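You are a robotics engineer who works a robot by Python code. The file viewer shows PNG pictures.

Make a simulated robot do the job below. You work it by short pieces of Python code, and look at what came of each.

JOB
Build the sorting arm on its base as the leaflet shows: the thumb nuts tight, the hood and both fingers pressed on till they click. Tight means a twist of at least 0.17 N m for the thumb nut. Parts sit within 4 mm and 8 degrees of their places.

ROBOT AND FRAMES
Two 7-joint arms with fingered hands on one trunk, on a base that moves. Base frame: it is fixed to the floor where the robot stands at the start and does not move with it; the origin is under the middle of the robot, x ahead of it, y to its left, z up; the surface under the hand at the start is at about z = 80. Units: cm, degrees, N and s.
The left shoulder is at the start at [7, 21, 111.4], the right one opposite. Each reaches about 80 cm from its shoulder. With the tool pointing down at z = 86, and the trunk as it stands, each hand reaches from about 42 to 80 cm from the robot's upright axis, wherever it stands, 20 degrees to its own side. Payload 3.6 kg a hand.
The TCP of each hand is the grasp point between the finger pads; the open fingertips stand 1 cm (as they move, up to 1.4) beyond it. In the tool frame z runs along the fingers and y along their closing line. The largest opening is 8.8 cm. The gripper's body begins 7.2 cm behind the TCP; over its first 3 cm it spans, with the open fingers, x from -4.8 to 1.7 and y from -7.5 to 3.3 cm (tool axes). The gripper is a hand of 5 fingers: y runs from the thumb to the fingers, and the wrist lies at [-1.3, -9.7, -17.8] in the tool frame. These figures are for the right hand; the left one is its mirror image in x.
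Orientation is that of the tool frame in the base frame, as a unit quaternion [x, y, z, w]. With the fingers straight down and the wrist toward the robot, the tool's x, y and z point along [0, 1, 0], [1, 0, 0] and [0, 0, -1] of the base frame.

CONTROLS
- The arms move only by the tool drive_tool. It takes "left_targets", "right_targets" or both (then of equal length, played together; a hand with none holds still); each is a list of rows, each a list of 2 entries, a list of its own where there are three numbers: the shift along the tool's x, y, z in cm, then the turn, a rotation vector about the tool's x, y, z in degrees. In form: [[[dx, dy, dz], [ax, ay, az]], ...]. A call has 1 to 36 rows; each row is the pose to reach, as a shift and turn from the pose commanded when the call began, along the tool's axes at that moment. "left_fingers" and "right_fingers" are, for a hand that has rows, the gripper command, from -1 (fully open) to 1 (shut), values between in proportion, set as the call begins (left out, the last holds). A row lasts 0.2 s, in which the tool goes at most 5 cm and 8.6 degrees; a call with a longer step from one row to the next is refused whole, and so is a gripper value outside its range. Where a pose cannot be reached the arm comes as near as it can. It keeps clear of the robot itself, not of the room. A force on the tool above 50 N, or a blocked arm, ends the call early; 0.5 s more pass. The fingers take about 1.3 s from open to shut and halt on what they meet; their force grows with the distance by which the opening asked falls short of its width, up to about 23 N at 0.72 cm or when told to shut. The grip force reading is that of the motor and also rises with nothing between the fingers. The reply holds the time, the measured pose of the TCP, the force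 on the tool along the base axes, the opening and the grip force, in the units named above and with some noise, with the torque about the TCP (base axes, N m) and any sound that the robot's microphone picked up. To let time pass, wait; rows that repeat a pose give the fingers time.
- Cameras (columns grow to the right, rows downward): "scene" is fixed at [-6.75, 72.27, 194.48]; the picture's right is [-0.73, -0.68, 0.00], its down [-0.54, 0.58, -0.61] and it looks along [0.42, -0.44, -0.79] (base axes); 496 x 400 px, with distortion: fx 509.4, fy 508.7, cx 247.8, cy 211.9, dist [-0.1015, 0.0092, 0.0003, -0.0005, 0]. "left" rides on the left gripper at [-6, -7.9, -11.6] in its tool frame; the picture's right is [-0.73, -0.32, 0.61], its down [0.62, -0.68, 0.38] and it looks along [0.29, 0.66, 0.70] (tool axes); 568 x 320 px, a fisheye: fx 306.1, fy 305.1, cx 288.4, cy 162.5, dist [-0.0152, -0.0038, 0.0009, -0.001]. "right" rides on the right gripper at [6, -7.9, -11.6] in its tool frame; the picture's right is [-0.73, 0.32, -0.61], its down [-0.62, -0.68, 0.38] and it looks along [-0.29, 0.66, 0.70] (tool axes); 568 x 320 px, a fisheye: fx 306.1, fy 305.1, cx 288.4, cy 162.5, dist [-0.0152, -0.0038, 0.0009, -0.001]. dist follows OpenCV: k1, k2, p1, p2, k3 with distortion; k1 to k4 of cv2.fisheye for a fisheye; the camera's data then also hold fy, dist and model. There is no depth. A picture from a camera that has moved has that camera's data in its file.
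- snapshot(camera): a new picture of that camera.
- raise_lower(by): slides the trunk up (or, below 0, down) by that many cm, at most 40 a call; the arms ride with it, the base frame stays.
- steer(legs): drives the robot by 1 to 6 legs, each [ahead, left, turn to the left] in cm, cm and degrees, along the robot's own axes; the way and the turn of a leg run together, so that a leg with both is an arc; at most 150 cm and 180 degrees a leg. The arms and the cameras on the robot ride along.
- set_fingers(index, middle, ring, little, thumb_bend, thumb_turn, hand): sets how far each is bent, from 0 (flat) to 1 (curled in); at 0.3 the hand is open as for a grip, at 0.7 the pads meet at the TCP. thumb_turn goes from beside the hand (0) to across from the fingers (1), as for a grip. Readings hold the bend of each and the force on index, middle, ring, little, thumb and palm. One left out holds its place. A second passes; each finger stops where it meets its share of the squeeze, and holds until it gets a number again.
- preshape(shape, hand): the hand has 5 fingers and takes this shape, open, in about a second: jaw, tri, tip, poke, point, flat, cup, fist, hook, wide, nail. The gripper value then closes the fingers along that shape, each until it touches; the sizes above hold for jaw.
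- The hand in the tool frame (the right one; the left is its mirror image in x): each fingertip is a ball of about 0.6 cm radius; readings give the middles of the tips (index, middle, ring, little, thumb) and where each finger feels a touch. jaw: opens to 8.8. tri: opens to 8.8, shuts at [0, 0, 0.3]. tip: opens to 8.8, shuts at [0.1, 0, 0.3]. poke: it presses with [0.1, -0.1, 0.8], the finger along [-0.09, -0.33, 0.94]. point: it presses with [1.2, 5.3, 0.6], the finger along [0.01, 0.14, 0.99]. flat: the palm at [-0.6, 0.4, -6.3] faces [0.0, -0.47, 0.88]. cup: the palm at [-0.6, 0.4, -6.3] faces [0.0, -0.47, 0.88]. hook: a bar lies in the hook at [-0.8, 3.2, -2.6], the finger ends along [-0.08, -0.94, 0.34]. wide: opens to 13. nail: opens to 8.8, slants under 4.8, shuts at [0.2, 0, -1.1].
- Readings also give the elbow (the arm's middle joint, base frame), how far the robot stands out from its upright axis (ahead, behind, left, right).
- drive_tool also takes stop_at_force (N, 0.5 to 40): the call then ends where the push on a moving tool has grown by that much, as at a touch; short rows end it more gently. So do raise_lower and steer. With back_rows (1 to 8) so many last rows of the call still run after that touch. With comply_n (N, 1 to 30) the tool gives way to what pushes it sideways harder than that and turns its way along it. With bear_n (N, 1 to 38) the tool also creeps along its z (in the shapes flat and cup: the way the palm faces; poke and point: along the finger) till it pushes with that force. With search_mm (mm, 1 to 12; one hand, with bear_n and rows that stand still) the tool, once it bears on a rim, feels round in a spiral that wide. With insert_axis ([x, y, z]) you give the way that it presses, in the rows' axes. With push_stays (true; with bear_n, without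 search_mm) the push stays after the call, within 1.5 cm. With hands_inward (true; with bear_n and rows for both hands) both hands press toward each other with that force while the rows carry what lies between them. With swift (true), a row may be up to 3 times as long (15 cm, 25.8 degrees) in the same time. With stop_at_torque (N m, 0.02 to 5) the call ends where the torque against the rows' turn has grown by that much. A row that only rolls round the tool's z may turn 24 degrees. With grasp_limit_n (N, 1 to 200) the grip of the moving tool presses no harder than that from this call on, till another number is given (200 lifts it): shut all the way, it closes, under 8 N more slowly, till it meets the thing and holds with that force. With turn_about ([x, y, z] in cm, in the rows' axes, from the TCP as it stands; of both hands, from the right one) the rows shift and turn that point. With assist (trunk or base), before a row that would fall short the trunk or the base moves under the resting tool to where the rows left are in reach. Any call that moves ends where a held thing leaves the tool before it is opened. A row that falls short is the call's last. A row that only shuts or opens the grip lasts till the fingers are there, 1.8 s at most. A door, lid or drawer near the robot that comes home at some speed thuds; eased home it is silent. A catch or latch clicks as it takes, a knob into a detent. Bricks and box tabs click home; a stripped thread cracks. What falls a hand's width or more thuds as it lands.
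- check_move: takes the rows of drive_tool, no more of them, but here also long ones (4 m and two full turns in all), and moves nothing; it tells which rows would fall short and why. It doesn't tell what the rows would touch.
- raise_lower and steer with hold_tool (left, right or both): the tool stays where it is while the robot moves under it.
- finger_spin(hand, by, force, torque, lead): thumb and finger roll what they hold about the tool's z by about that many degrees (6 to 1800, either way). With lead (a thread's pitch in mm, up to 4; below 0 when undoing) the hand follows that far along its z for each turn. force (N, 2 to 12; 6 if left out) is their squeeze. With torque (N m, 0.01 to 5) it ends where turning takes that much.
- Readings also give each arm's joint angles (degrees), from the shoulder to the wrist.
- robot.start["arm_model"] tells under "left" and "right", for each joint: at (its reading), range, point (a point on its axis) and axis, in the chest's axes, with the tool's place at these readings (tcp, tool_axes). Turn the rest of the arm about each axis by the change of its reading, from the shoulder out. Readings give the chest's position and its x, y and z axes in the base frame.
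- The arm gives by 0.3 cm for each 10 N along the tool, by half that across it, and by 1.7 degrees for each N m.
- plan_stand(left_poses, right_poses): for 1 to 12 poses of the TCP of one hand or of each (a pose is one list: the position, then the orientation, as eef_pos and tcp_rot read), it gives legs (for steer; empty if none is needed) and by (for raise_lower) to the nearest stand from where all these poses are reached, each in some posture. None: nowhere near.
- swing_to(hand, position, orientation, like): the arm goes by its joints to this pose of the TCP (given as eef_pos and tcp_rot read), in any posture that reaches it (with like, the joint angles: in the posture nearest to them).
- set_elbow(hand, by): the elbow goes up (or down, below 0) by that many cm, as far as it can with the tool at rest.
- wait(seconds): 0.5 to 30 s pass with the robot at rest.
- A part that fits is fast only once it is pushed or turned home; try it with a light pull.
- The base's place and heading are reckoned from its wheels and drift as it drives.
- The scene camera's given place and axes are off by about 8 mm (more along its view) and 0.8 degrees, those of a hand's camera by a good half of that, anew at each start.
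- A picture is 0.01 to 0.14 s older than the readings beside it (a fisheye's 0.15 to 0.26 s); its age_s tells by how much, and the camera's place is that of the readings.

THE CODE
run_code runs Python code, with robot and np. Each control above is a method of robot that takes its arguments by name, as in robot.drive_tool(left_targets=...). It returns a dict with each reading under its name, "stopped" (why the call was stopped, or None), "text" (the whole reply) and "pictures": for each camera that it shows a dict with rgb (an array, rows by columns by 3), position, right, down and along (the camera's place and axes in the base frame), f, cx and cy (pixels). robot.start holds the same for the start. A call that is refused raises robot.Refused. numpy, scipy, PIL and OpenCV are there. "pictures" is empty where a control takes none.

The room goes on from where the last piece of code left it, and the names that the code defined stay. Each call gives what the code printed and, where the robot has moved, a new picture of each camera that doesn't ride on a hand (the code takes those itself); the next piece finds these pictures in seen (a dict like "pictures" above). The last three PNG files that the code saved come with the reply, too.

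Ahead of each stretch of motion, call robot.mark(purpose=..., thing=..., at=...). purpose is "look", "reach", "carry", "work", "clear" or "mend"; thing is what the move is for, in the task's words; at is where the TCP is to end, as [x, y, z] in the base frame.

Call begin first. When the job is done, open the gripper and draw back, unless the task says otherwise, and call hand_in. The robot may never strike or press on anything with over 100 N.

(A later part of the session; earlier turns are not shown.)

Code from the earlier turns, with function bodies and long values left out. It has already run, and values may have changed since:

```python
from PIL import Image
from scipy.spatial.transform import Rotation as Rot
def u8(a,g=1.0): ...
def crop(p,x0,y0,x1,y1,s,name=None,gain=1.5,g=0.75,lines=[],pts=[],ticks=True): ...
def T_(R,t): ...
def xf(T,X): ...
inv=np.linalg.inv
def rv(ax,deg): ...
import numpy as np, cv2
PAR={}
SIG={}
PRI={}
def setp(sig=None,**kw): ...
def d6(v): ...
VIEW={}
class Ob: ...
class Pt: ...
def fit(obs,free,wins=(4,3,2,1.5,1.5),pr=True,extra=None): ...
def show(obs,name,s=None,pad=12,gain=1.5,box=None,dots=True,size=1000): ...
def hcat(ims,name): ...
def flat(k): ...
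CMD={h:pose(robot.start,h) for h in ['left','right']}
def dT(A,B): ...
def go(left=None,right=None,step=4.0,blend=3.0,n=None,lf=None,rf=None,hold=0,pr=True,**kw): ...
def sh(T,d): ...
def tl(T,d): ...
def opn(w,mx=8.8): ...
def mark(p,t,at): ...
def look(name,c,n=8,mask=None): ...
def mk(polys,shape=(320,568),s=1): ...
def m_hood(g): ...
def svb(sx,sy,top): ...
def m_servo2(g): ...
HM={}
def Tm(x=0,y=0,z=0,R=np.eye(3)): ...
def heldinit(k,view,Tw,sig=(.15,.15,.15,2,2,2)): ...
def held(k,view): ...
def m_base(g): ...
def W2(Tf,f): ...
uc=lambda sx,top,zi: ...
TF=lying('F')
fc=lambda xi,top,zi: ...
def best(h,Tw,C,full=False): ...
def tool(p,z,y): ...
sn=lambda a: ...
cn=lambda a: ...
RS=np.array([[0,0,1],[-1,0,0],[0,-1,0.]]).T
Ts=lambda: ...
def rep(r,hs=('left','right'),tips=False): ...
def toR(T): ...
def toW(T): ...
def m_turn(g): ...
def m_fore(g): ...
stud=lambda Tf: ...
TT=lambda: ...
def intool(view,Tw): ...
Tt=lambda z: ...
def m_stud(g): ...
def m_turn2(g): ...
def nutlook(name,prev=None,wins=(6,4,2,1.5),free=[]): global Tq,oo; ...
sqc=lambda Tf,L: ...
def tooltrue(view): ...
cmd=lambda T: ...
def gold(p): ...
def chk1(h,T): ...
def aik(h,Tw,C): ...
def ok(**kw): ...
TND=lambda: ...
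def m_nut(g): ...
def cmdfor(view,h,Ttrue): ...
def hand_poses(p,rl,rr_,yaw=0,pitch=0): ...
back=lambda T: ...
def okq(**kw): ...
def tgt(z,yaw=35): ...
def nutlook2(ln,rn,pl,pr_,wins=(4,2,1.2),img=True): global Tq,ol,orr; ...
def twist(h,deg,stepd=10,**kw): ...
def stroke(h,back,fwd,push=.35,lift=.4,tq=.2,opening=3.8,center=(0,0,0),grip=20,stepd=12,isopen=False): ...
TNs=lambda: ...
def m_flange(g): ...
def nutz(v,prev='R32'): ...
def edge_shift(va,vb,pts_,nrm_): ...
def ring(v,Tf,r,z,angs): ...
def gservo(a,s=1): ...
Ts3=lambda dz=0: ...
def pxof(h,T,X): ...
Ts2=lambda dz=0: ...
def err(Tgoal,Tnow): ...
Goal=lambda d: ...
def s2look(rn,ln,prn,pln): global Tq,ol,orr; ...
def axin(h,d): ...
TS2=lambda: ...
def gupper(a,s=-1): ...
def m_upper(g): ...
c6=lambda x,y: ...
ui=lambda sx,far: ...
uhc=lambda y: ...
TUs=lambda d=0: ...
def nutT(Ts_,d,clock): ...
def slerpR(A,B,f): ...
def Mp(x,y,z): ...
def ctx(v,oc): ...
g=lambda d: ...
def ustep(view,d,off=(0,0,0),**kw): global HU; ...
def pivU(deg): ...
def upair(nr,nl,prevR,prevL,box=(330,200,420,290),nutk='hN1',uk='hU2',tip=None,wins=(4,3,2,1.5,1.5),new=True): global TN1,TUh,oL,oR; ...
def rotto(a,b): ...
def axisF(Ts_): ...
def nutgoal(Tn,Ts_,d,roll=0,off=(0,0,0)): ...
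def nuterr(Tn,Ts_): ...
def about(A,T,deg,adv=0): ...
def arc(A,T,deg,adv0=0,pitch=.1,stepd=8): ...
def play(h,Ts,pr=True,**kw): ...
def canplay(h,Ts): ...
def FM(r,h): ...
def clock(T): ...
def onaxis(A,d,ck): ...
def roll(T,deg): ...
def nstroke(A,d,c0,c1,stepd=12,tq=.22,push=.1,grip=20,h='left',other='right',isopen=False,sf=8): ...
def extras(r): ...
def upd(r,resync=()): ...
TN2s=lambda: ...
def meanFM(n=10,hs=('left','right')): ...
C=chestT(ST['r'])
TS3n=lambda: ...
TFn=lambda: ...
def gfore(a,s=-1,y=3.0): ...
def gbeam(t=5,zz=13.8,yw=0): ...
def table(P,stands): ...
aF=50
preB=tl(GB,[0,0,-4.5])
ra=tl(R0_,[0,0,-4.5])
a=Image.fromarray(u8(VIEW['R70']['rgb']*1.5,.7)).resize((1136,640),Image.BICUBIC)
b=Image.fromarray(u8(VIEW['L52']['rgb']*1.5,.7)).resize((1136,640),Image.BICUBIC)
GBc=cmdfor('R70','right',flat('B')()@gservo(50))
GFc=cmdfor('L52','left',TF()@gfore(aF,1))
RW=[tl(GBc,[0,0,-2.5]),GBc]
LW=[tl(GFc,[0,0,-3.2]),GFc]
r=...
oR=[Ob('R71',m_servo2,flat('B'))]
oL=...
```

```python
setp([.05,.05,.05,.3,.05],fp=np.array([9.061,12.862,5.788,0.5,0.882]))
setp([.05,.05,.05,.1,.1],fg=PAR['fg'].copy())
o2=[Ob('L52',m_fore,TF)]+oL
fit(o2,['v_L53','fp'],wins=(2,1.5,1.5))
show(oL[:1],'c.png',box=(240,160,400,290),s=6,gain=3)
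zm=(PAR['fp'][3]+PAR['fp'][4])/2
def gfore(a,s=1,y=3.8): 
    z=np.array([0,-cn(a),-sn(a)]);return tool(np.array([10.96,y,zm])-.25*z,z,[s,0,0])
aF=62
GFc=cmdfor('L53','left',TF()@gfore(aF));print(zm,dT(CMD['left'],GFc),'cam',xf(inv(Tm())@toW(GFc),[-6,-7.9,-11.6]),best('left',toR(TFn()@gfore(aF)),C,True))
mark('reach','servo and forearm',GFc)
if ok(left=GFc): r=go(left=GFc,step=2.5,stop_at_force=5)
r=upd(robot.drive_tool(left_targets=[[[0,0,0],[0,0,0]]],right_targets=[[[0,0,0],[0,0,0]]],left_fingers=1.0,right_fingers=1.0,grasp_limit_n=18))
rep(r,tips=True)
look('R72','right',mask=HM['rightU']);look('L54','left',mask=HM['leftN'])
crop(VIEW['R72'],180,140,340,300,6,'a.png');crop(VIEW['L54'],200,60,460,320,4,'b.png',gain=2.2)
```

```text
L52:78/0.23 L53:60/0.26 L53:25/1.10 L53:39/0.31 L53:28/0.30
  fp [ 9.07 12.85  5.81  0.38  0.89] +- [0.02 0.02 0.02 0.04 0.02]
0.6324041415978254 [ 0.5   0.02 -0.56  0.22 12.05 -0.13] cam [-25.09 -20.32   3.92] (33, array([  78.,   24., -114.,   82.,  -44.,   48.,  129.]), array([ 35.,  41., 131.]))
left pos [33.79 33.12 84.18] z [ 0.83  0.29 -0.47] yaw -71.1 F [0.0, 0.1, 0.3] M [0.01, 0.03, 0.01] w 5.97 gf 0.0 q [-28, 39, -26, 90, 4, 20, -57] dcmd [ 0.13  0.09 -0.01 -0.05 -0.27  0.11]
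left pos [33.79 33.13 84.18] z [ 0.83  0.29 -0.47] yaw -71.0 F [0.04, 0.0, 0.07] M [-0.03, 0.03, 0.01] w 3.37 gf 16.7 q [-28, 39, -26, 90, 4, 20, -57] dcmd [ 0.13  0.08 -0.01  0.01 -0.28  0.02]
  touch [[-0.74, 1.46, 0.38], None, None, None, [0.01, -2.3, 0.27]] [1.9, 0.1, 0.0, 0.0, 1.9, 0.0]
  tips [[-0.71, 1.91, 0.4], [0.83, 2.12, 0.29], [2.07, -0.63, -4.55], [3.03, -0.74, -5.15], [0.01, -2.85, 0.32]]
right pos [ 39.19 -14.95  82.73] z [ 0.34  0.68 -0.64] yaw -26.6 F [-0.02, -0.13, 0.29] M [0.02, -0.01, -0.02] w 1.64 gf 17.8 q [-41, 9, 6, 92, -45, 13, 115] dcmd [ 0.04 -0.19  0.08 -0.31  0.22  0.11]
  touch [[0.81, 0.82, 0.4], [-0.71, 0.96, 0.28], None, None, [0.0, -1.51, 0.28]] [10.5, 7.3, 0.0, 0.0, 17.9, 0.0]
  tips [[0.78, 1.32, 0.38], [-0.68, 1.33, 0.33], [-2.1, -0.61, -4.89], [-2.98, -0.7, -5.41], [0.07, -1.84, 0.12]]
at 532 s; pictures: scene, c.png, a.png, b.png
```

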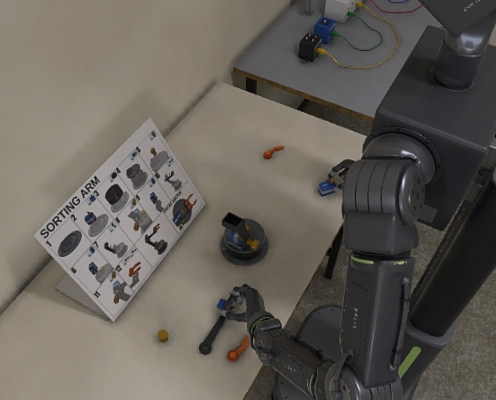

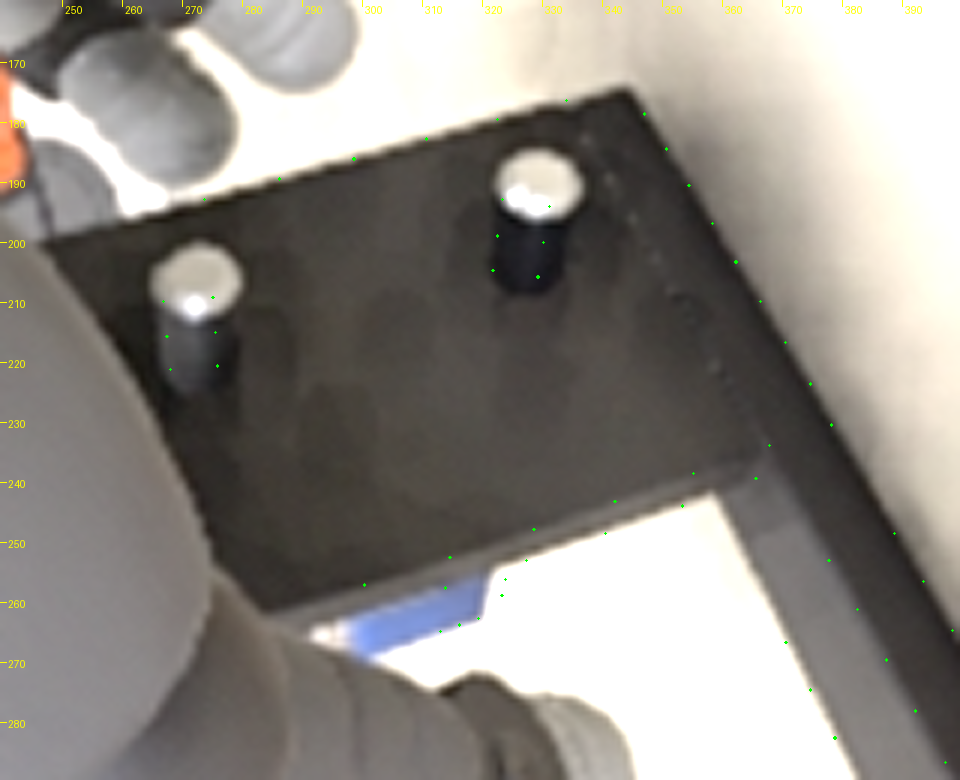

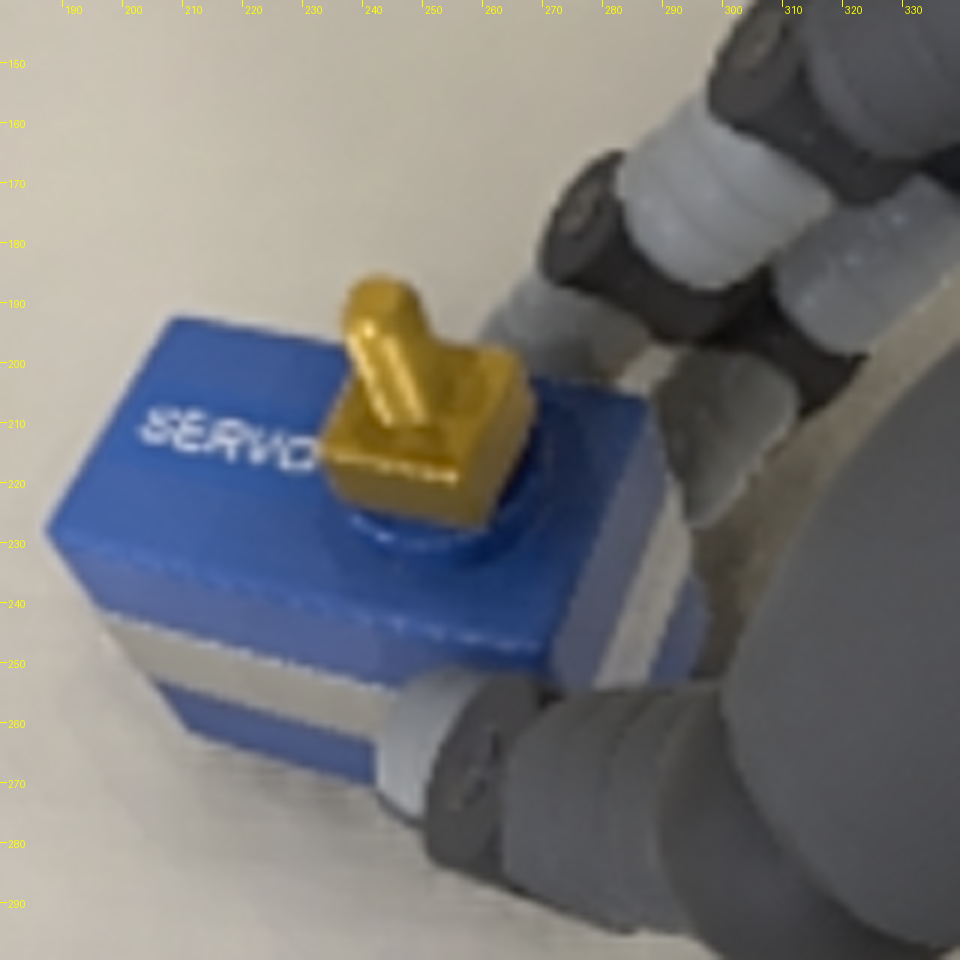

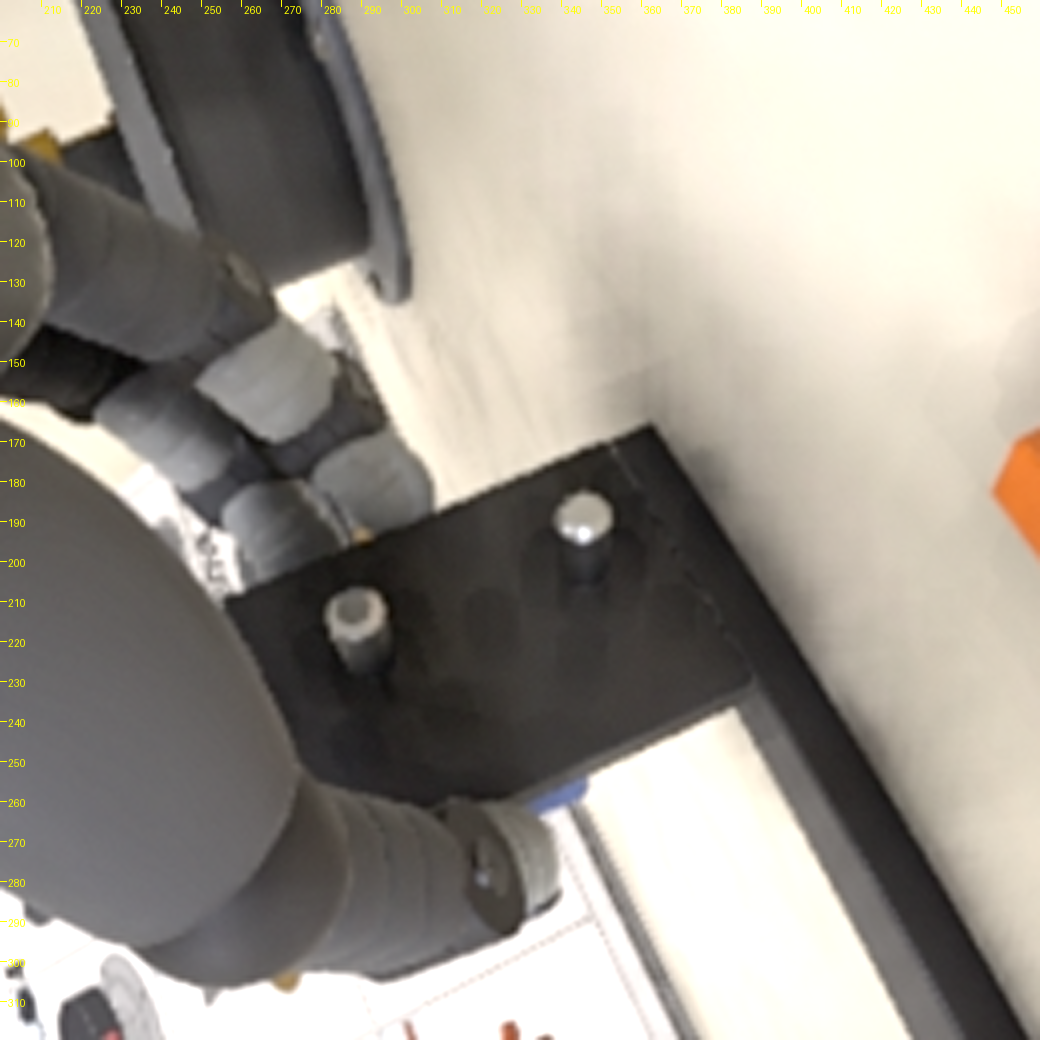

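```python
HM['rightS']=mk([[(580,470),(640,410),(740,340),(720,250),(760,195),(850,200),(1136,360),(1136,640),(560,640),(560,600),(480,555),(480,498),(590,500)],[(518,388),(535,330),(620,260),(745,205),(750,340),(640,415),(600,460),(580,460),(578,400)]],s=2)
VIEW['R72']['mask']=HM['rightS'];PAR['v_R72']=PAR['v_R71'].copy()
heldinit('hB','R72',flat('B')(),(.3,.3,.3,3,3,3))
o=[Ob('R72',m_servo2,held('hB','R72'))]
pts=[Pt('R72',W2(held('hB','R72'),svb(-1,-1,1)),(187,227.5)),Pt('R72',W2(held('hB','R72'),svb(-1,1,1)),(208.5,192)),Pt('R72',W2(held('hB','R72'),svb(1,1,1)),(287,205.5))]
fit(pts,['hB'],wins=(3,));fit(o,['hB'],wins=(3,2,1.5));show(o,'a.png',s=7)
HB=intool('R72',held('hB','R72')());print(dT(inv(gservo(50)),HB))
# upper arm as it stands free
setp([.2,.2,.15,2,2,2],useat=np.zeros(6));TU0=Tm(-3.15,-2.72,8.33,rv([0,0,1],-1));TUw=lambda:TU0@d6(PAR['useat'])
PAR['v_R69']=PAR['v_R63'].copy();PRI['v_R69']=PAR['v_R63'].copy();VIEW['R69']['mask']=HM['rightO']
o=[Ob('R69',m_upper,TUw),Ob('S9',m_upper,TUw)]+ctx('S9',[(m_upper,TUw)])
fit(o,['useat','v_R69','v_S9'],wins=(5,4,3,2,1.5))
hcat([show(o[:1],None,s=5,gain=2.5),show(o[1:],None,s=10,gain=2)],'b.png')
def TS3in(dz=0): return TUw()@T_(RS,[PAR['up'][0],(PAR['uy'][0]+PAR['up'][2]-PAR['up'][5])/2+PAR['sv'][2]/2,PAR['up'][4]-1.6+PAR['sv'][0]/2+dz])
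print(np.round(inv(Tm())@TS3in(),2))
```

```text
R72:2/0.14 R72:2/0.18 R72:2/0.06
  hB [-0.29 -0.36 -0.16 -0.19  0.6   1.05] +- [0.1  0.08 0.09 1.25 1.13 0.93]
R72:84/0.16
  hB [-0.12 -0.45  0.03  0.86  0.07  0.8 ] +- [0.04 0.03 0.05 0.42 0.31 0.52]
[-0.05 -0.4   0.19  0.89 -0.15  0.8 ]
R69:90/0.24 S9:158/0.28 S9:63/0.48 S9:41/0.58 S9:32/0.57 S9:19/0.37 S9:56/0.69
  useat [-0.01  0.22  0.1   0.12  1.74 -1.06] +- [0.06 0.05 0.07 0.22 0.25 0.44]
[[ 0.03 -1.   -0.04 -5.71]
 [-0.    0.04 -1.    1.71]
 [ 1.    0.03 -0.   19.21]
 [ 0.    0.    0.    1.  ]]
at 532 s; pictures: a.png, b.png
```

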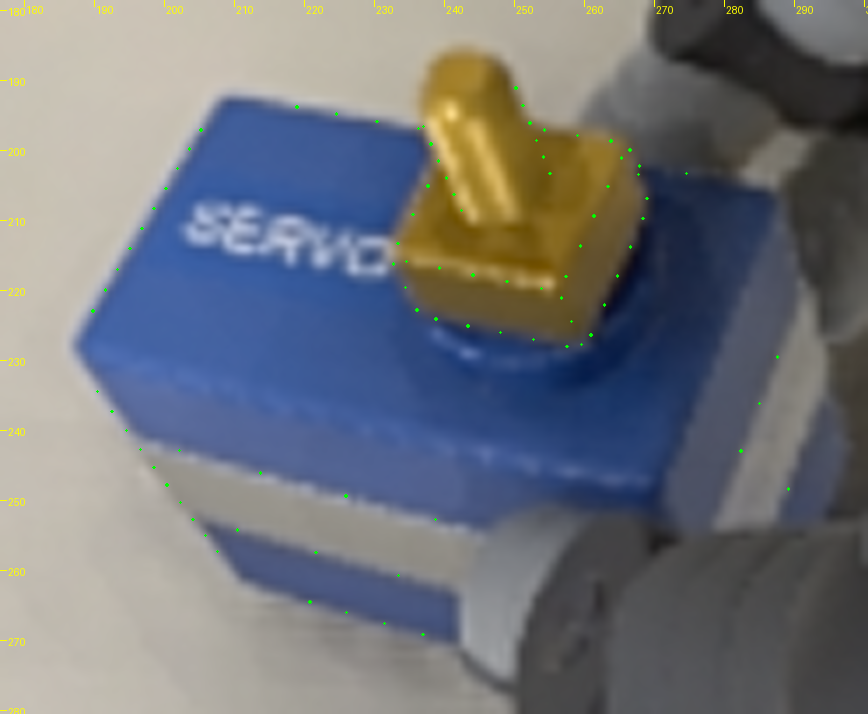

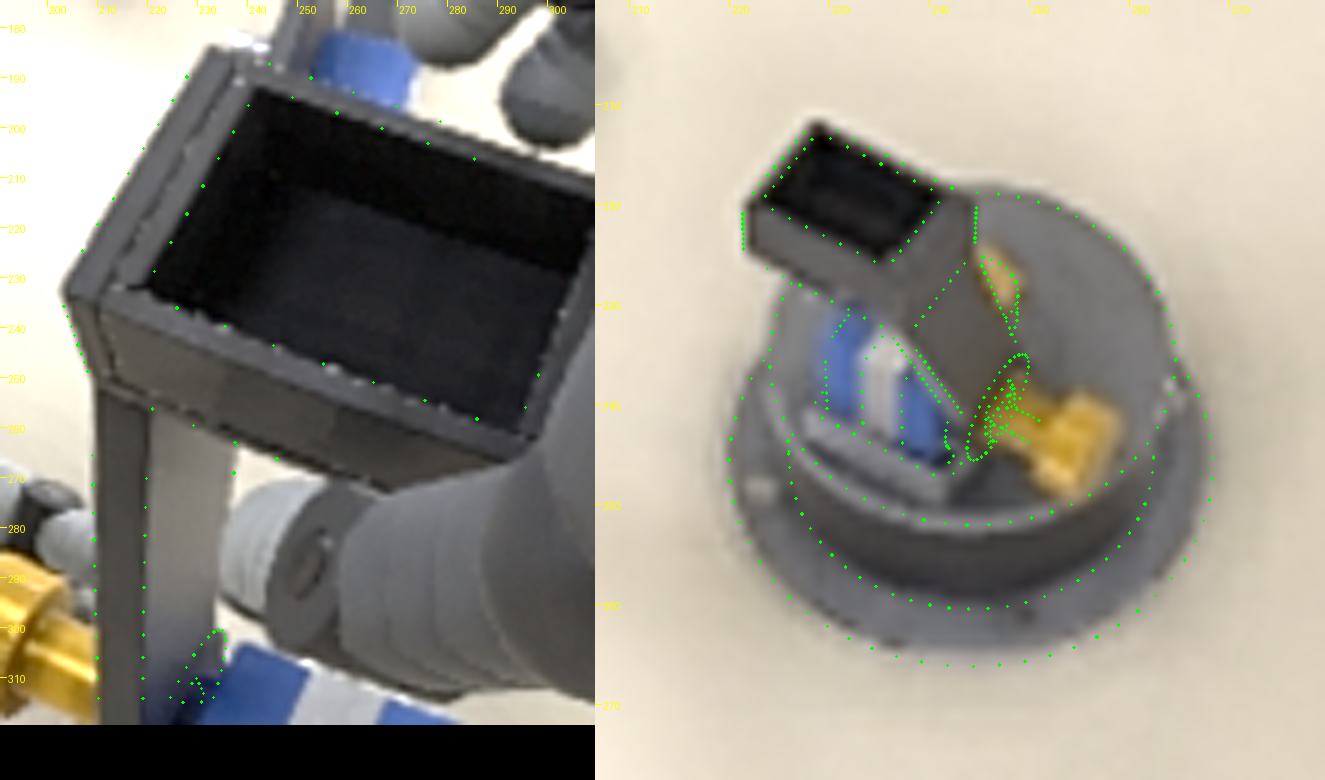

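```python
TP=toR(TS3in(2.7)@inv(HB));R0_=CMD['right']
w1=sh(R0_,[0,0,5]);w2=T_(slerpR(R0_,TP,.7),Mp(10,-6,24));w3=sh(TP,[0,0,2]);RW=[w1,w2,w3,TP]
mark('carry','servo',TP)
if ok(right=RW,blend=2.5): r=go(right=RW,blend=2.5,hold=1)
rep(r,['left'],tips=True)
look('R73','right',mask=HM['rightS']);look('L55','left',mask=HM['leftN'])
PAR['v_R73']=PAR['v_R63'].copy()*.5;SIG['v_R73']=np.array([.2,.2,.2,.3,.3,.3])
TSh=held('hB','R73')
oR=[Ob('R73',m_servo2,TSh),Ob('R73',m_upper,TUw,occ=[(m_servo2,TSh)])]+ctx('R73',[(m_upper,TUw),(m_servo2,TSh)])
show(oR,'a.png',box=(100,140,340,320),s=5,gain=2.2);crop(VIEW['L55'],200,60,460,320,4,'b.png',gain=2.2)
```

```text
right pos [ 42.28  22.44 103.79] z [ 0.63  0.15 -0.76] yaw 100.4 F [0.8, -0.4, -0.2] M [-0.01, -0.02, 0.0] w 1.39 gf 18.0 q [36, 18, -82, 118, 2, -62, -4] dcmd [ 0.02 -0.01  0.02 -0.1  -0.14  0.17]
  touch [[0.75, 0.85, 0.48], [-0.82, 0.92, 0.33], None, None, [-0.02, -1.66, 0.35]] [11.2, 7.2, 0.0, 0.0, 18.4, 0.1]
left pos [33.85 33.18 84.17] z [ 0.83  0.29 -0.47] yaw -71.0 F [0.3, -0.2, 0.7] M [-0.05, -0.02, 0.02] w 2.46 gf 17.4 q [-28, 39, -26, 90, 4, 20, -57] dcmd [ 0.15  0.05  0.06  0.01 -0.28  0.02]
  touch [[-0.7, 1.98, 0.41], [0.44, 2.02, -0.49], None, None, [-0.08, -1.75, 0.23]] [15.2, 2.1, 0.0, 0.0, 15.8, 0.0]
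  tips [[-0.62, 2.19, 0.4], [0.78, 1.26, 0.3], [2.14, -0.37, -5.49], [3.09, -0.44, -5.91], [-0.09, -2.2, 0.16]]
at 539 s; pictures: scene, a.png, b.png
```

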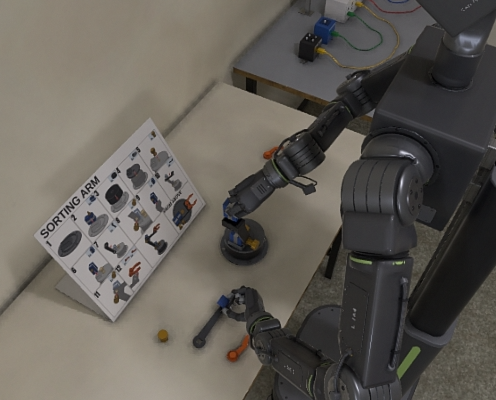

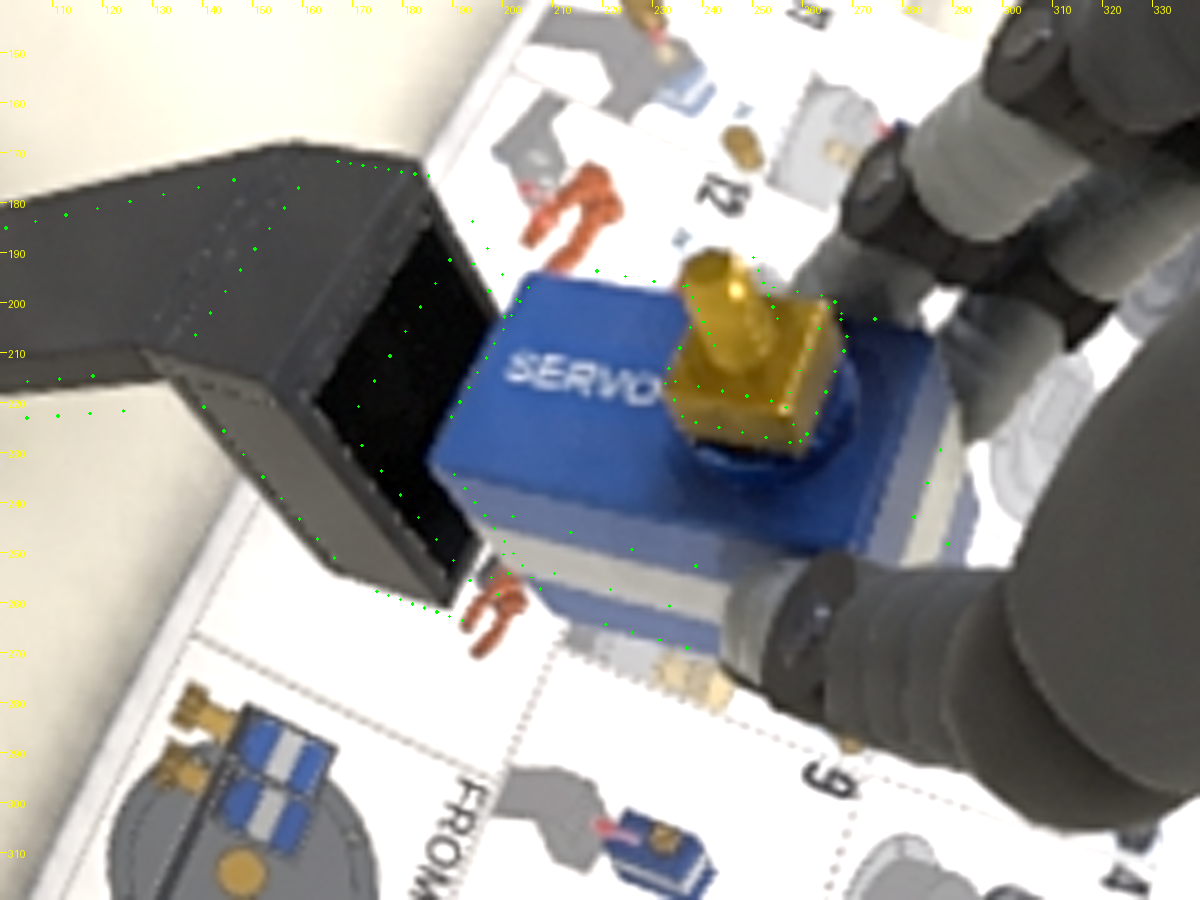

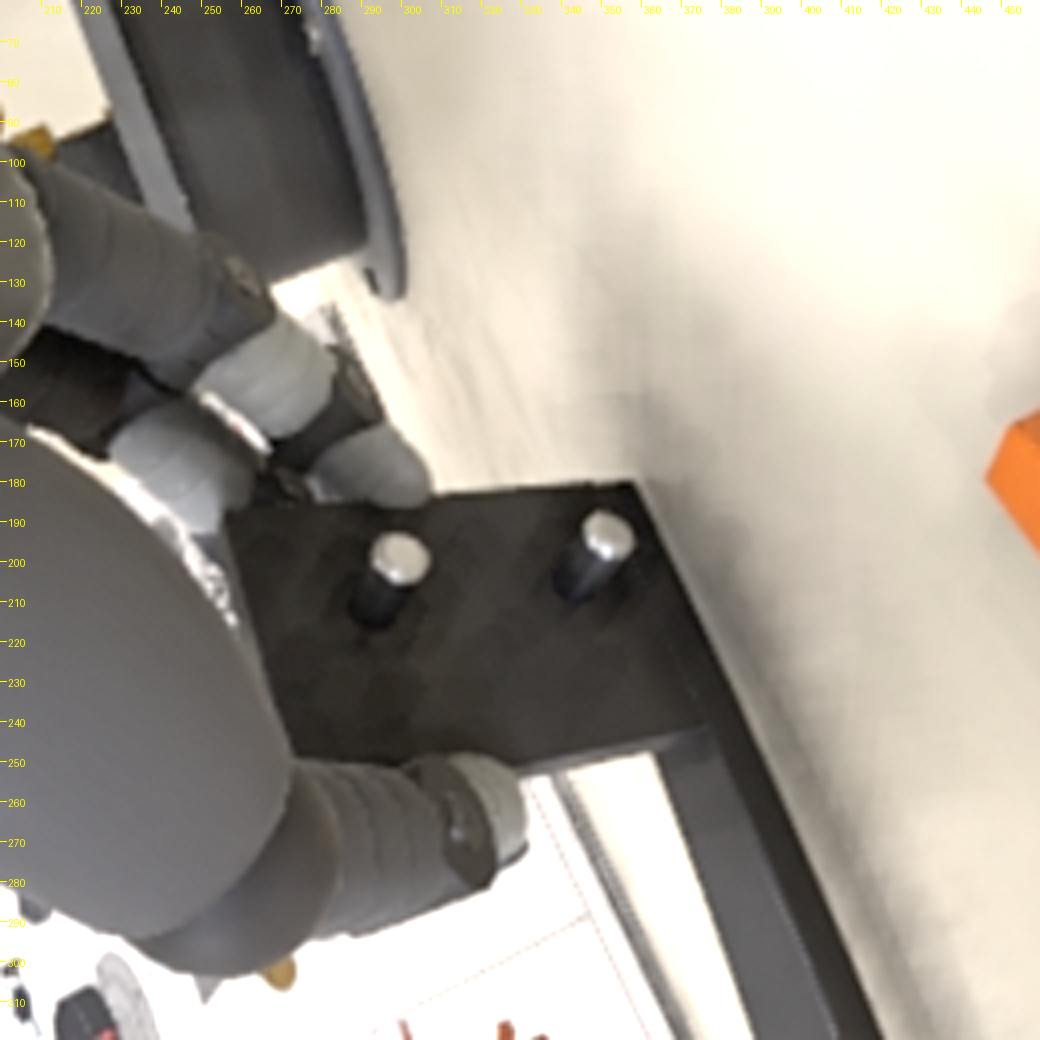

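```python
look('S10','scene')
HM['leftF']=mk([[(0,330),(380,170),(520,240),(590,320),(618,360),(610,376),(510,380),(548,495),(630,492),(665,520),(660,560),(540,610),(500,640),(0,640)]],s=2)
VIEW['L55']['mask']=HM['leftF'];PAR['v_L55']=PAR['v_L53'].copy();PAR['v_S10']=PAR['v_S9'].copy()
heldinit('hF','L55',TF(),(4,4,4,25,25,25));TFh=held('hF','L55')
pegtop=lambda s:(lambda:[PAR['fg'][0],PAR['fg'][1]+s*PAR['fg'][2],PAR['fp'][4]+PAR['fg'][3]])
# peg heads from the three views where the forearm lay still
setp([.2,.2,.1,.4,.1],fg=PAR['fg'].copy())
pp=[Pt('L52',W2(TF,pegtop(-1)),(377.2,218.3)),Pt('L52',W2(TF,pegtop(1)),(337.2,232.5)),Pt('L53',W2(TF,pegtop(-1)),(329.3,188.5)),Pt('L53',W2(TF,pegtop(1)),(272.2,204.3))]
pegbot=lambda s:(lambda:[PAR['fg'][0],PAR['fg'][1]+s*PAR['fg'][2],PAR['fp'][4]])
pp+=[Pt('L53',W2(TF,pegbot(-1)),(327,204)),Pt('L53',W2(TF,pegbot(1)),(272,219.5))]
fit(pp,['fg'],wins=(3,));PAR['fg'][4]=.25
pts=[Pt('L55',W2(TFh,fc(1,0,1)),(358,180)),Pt('L55',W2(TFh,fc(1,1,1)),(255.5,187.5)),Pt('L55',W2(TFh,pegtop(-1)),(352,192.5)),Pt('L55',W2(TFh,pegtop(1)),(300,198.2)),Pt('L55',W2(TFh,pegbot(-1)),(343,205.5)),Pt('L55',W2(TFh,pegbot(1)),(292.5,212.5))]
pts+=[Pt('S10',W2(TFh,lambda:[0,.3,0]),(199.3,341))]
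fit(pts,['hF'],wins=(3,3,3))
o=[Ob('L55',m_fore,TFh),Ob('S10',m_fore,TFh)];fit(o+pts[2:4],['hF'],wins=(3,2,1.5))
hcat([show(o[:1],None,s=5,gain=2.5),show(o[1:],None,s=9,gain=2)],'a.png')
print('rel. to lying',dT(TF(),TFh()));HF=intool('L55',TFh());print('tool in fore',np.round(inv(HF),2))
print('lowest',[round(xf(TFh(),p)[2]-PAR['zt'][0],2) for p in ([0,0,1.47],[0,0,-1.47],[12.86,0,.88],[12.86,0,-.6])])
```

```text
L52:2/0.23 L52:2/0.41 L53:2/0.03 L53:2/0.43 L53:2/0.04 L53:2/0.60
  fg [11.32  3.04  1.37  1.19  0.18] +- [0.02 0.01 0.01 0.03 0.1 ]
L55:2/0.08 L55:2/0.41 L55:2/0.39 L55:2/0.48 L55:2/0.45 L55:2/0.27 S10:2/1.14
  hF [-0.07  1.34 -2.43 25.42 -5.69 -2.99] +- [0.04 0.07 0.09 0.5  0.48 0.39]
L55:52/0.33 S10:182/0.28 L55:2/0.07 L55:2/0.59
  hF [ 0.    1.38 -2.46 24.62 -4.94 -3.73] +- [0.02 0.03 0.04 0.35 0.26 0.24]
rel. to lying [ 0.    1.38 -2.46 24.62 -4.94 -3.73]
tool in fore [[-0.1   0.99 -0.02 10.88]
 [ 0.6   0.05 -0.8   4.1 ]
 [-0.8  -0.1  -0.6   0.79]
 [ 0.    0.    0.    1.  ]]
lowest [np.float64(0.78), np.float64(1.99), np.float64(-0.02), np.float64(0.59)]
at 539 s; pictures: a.png
```

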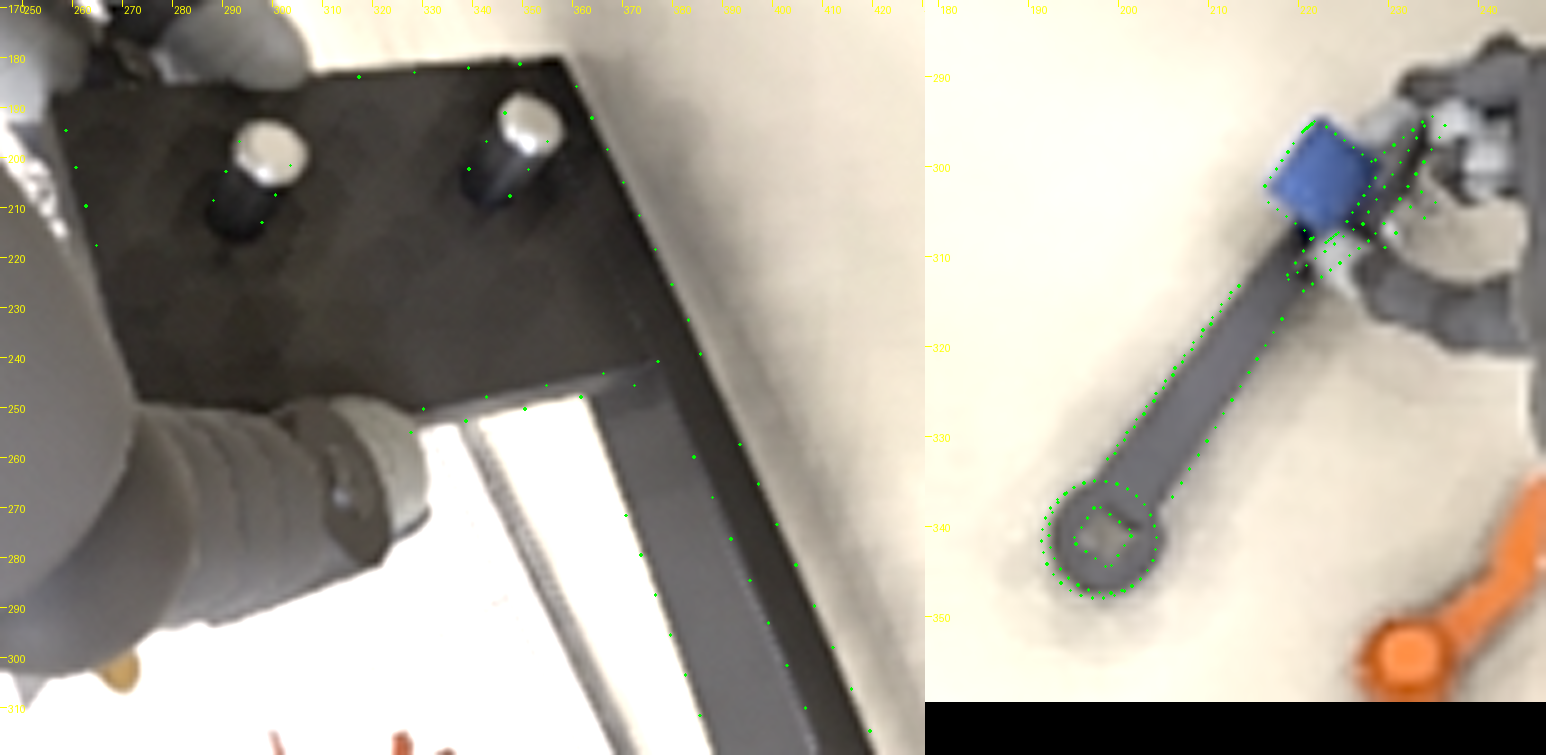

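```python
hF55=PAR['hF'].copy()
VIEW['R73']['mask']=HM['rightS']
pts=[Pt('R73',W2(TUw,uc(-1,0,1)),(183,170.8)),Pt('R73',W2(TUw,uc(1,0,1)),(154,216.5)),Pt('R73',W2(TUw,uc(1,1,1)),(189.3,260.5)),Pt('R73',W2(TUw,uc(1,0,0)),(127,208.5))]
setp([.12,.12,.1,1.5,1.5,1.5],useat=PAR['useat'].copy())
fit(pts,['useat','v_R73'],wins=(3,))
fit(oR,['useat','v_R73','hB'],wins=(3,2,1.5,1.5));print(PAR['v_R73'])
show(oR,'a.png',box=(100,140,340,320),s=5,gain=2.2)
def s3err():
    D=inv(TS3in())@TSh();return np.r_[RS@xf(D,[-PAR['sv'][0]/2,0,PAR['sv'][2]/2])-RS@np.array([-PAR['sv'][0]/2,0,PAR['sv'][2]/2]),RS@np.degrees(Rot.from_matrix(D[:3,:3]).as_rotvec())]
print('foot error',s3err());show(oR,'b.png',box=(0,60,200,320),s=4,gain=2.2)
```

```text
R73:2/0.02 R73:2/0.40 R73:2/0.05 R73:2/0.47
  useat [ 0.02  0.13  0.08 -0.76  1.2  -0.74] +- [0.11 0.11 0.09 0.55 0.66 0.54]
R73:92/0.21 R73:136/0.30 R73:44/0.19 R73:9/1.25 R73:2/1.12 R73:64/0.21 R73:46/0.49
  useat [-0.01 -0.03 -0.03 -0.27  1.29 -1.83] +- [0.03 0.04 0.06 0.28 0.29 0.43]
  hB [-0.16 -0.5   0.19  3.51  1.76  3.42] +- [0.03 0.03 0.04 0.45 0.27 0.48]
[0.03 0.09 0.15 0.13 0.16 0.12]
foot error [ 0.21  0.04  3.01 -1.33 -1.62  3.36]
at 539 s; pictures: a.png, b.png
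```

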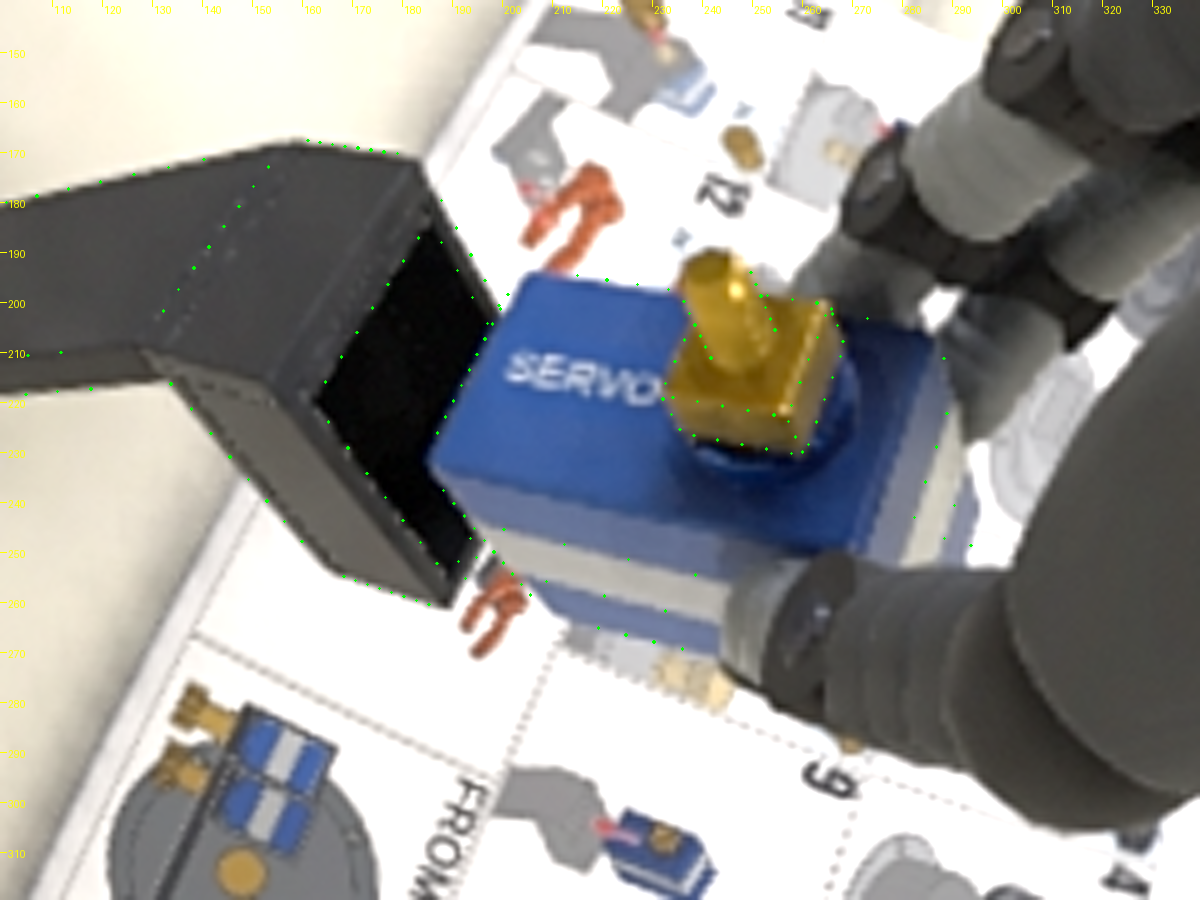

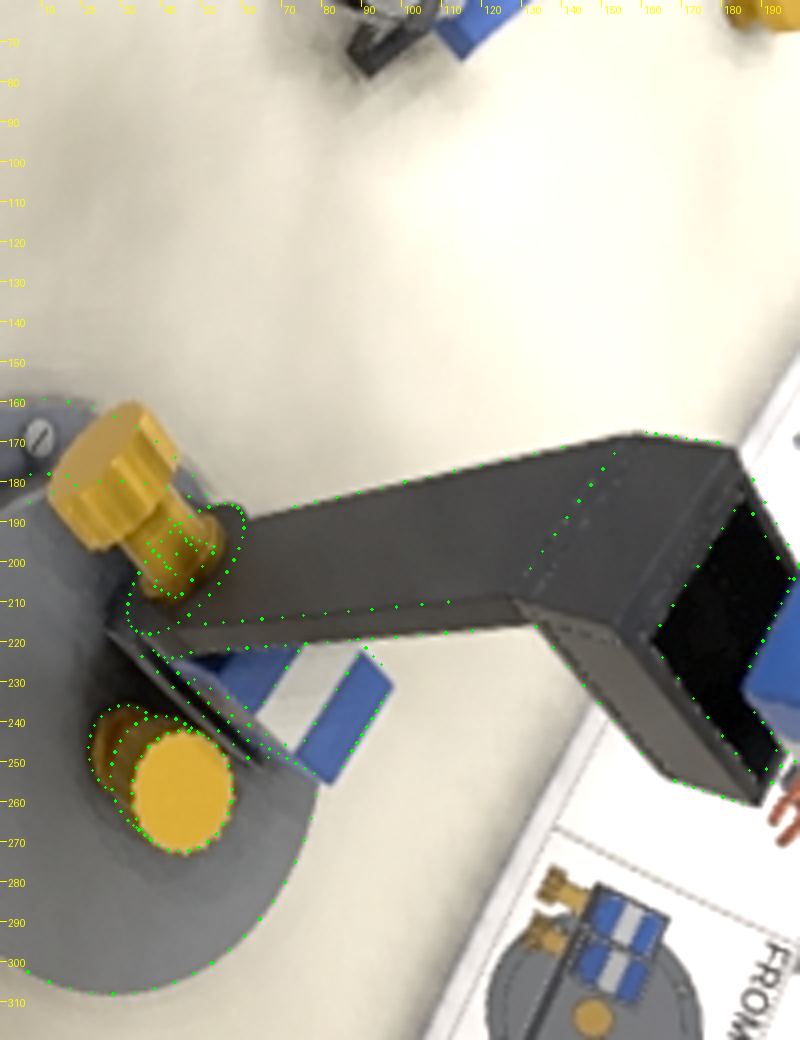

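```python
def sstep(view,dz,**kw):
    global HB
    HB=intool(view,TSh());T=cmdfor(view,'right',TS3in(dz)@inv(HB));print('step',xf(inv(Tm()),T[:3,3])-xf(inv(Tm()),CMD['right'][:3,3]),dT(CMD['right'],T)[3:])
    return go(right=T,**kw)
def sview(n,p,wins=(5,4,3,2,1.5,1.5)):
    global TSh,oR
    look(n,'right',mask=HM['rightS']);SIG['v_'+n]=np.array([.15,.15,.15,.25,.25,.25]);PAR['v_'+n]=PAR['v_'+p].copy();PRI['v_'+n]=PAR['v_'+p].copy()
    TSh=held('hB',n)
    oR=[Ob(n,m_servo2,TSh,occ=[(m_upper,TUw)]),Ob(n,m_upper,TUw,occ=[(m_servo2,TSh)])]+ctx(n,[(m_upper,TUw),(m_servo2,TSh)])
    fit(oR,['useat','v_'+n,'hB'],wins=wins);print('foot error',s3err())
    show(oR,'a.png',box=(130,150,310,300),s=6,gain=2.2)
mark('carry','servo',sh(CMD['right'],[0,0,-1.1]))
r=sstep('R73',1.9,n=4,hold=2,stop_at_force=3)
sview('R74','R73')
look('L56','left',mask=HM['leftF']);rep(r,['left'],tips=True)
hcat([crop(VIEW['L55'],240,160,420,300,4,gain=2.2),crop(VIEW['L56'],240,160,420,300,4,gain=2.2)],'b.png')
```

```text
step [-0.15 -0.09 -1.11] [ 0.9  -1.43  3.59]
right pos [ 42.11  22.44 102.82] z [ 0.65  0.13 -0.75] yaw 96.9 F [0.02, -0.15, -0.95] M [0.0, -0.02, -0.01] w 1.44 gf 17.9 q [33, 17, -82, 116, -6, -61, -1] dcmd [-0.03 -0.12 -0.13  0.18  0.06  0.24]
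  touch [[0.59, 0.89, 0.4], [-0.67, 0.94, 0.31], None, None, [0.12, -1.59, 0.3]] [11.8, 6.9, 0.0, 0.0, 18.7, 0.0]
R74:73/0.30 R74:120/0.32 R74:35/0.11 R74:9/0.73 R74:3/1.30 R74:66/0.24 R74:40/0.45
  useat [-0.02 -0.03 -0.01 -0.06  1.79 -1.34] +- [0.02 0.05 0.06 0.32 0.29 0.41]
  hB [-0.12 -0.56  0.15  0.76 -0.1  -3.6 ] +- [0.05 0.03 0.06 0.56 0.37 0.62]
foot error [-0.3   0.14  1.94  1.84  6.41 -3.25]
left pos [33.83 33.17 84.19] z [ 0.83  0.29 -0.47] yaw -71.0 F [0.04, -0.22, 0.19] M [-0.05, -0.04, 0.01] w 2.37 gf 18.4 q [-28, 39, -26, 90, 4, 20, -57] dcmd [ 0.16  0.05  0.03  0.01 -0.28  0.02]
  touch [[-0.76, 1.91, 0.39], [0.44, 1.97, -0.61], None, None, [0.02, -1.86, 0.29]] [15.4, 1.2, 0.1, 0.0, 16.5, 0.0]
  tips [[-0.84, 2.22, 0.36], [0.78, 1.26, 0.3], [2.14, -0.37, -5.49], [3.09, -0.44, -5.91], [0.07, -2.16, 0.17]]
at 540 s; pictures: scene, a.png, b.png
```

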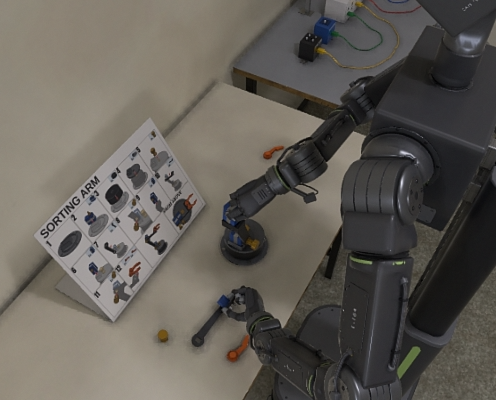

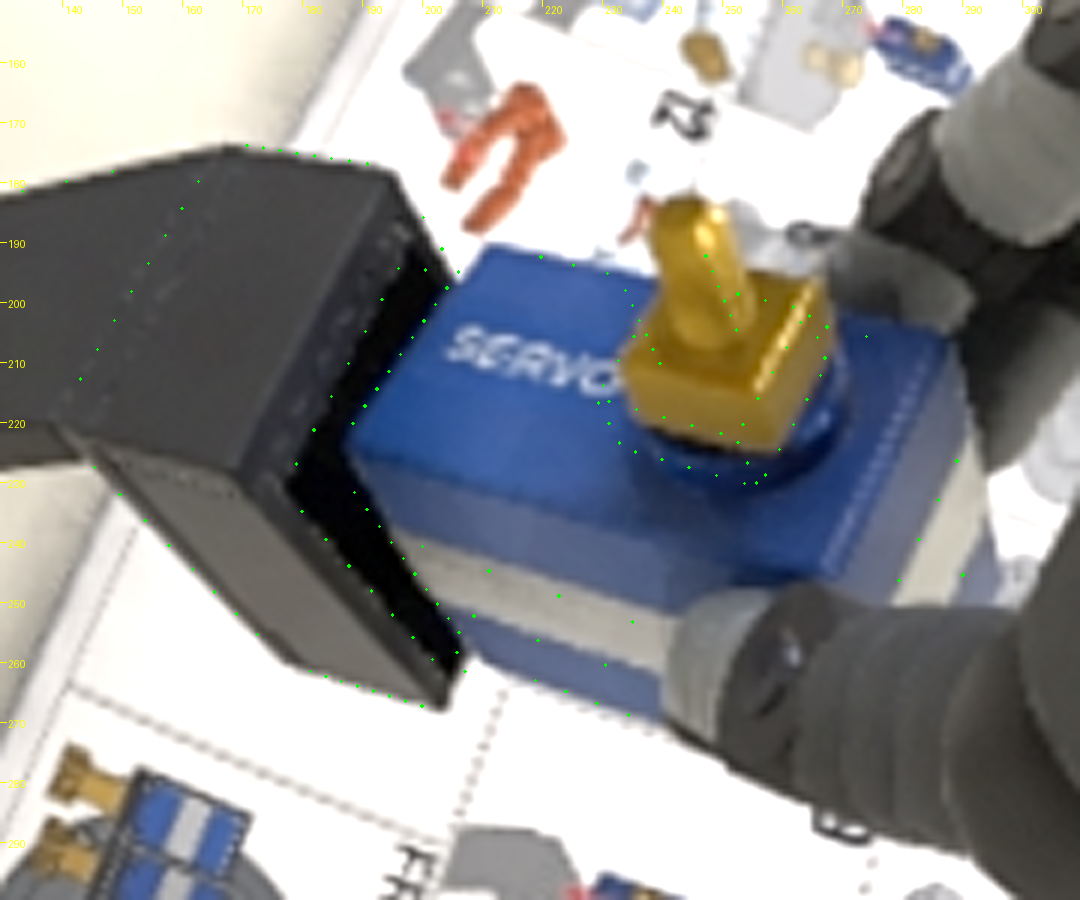

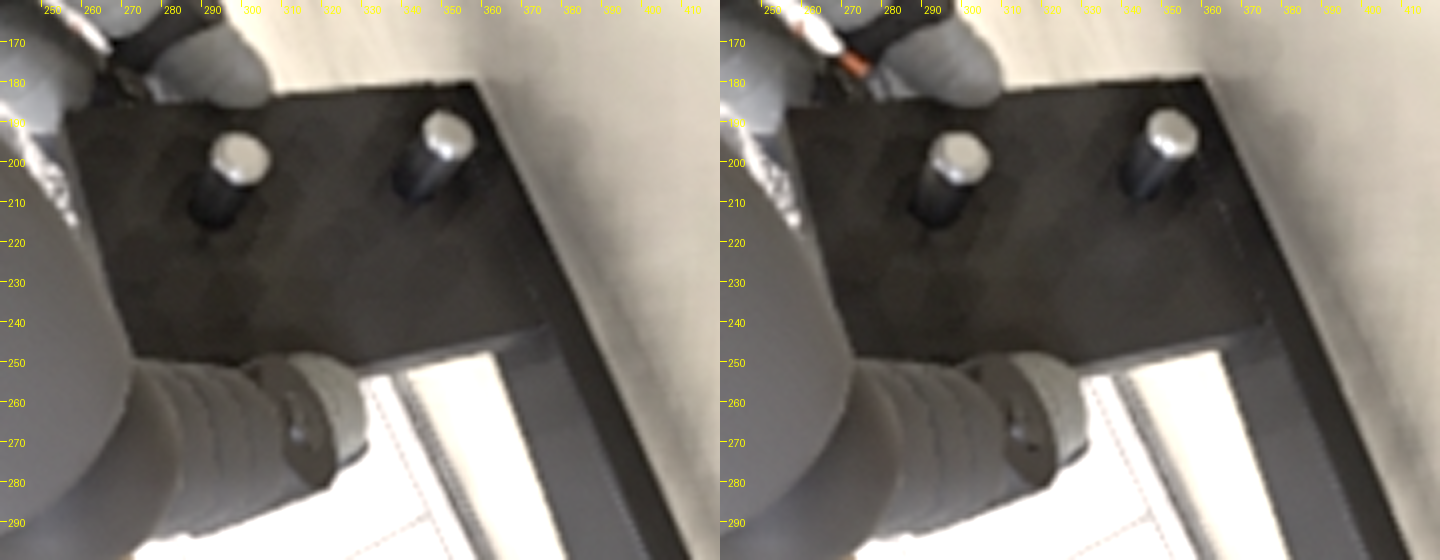

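```python
SIG['hB']=np.array([.3,.3,.3,6,6,6])
pts=[Pt('R74',W2(TSh,svb(-1,-1,1)),(186.7,222.3)),Pt('R74',W2(TSh,svb(-1,1,1)),(210.7,189.7)),Pt('R74',W2(TSh,svb(1,1,1)),(287,204.7)),Pt('R74',W2(TSh,svb(1,-1,1)),(266,244.5)),Pt('R74',W2(TSh,svb(-1,-1,0)),(208.5,259.3)),Pt('R74',stud(TSh),(244,187))]
fit(pts,['hB'],wins=(3,3));fit(oR,['useat','v_R74','hB'],wins=(2,1.5,1.5));print('foot error',s3err())
show(oR,'a.png',box=(130,150,310,300),s=6,gain=2.2)
print(dT(inv(gservo(50)),intool('R74',TSh())))
```

```text
R74:2/0.57 R74:2/0.06 R74:2/0.67 R74:2/0.81 R74:2/0.46 R74:2/0.94
  hB [-0.47 -0.3  -0.29 -2.99  0.95 -0.85] +- [0.05 0.04 0.06 0.42 0.3  0.34]
R74:90/0.23 R74:120/0.32 R74:35/0.11 R74:9/0.73 R74:3/1.30 R74:66/0.24 R74:40/0.45
  useat [-0.02 -0.03 -0.01 -0.06  1.79 -1.34] +- [0.02 0.04 0.06 0.32 0.29 0.41]
  hB [-0.14 -0.54  0.13 -2.09  0.13 -0.76] +- [0.04 0.03 0.05 0.45 0.28 0.52]
foot error [-0.29  0.16  1.92  1.44  3.62 -6.13]
[-0.06 -0.49  0.3  -2.06 -0.09 -0.76]
at 540 s; pictures: a.png
```

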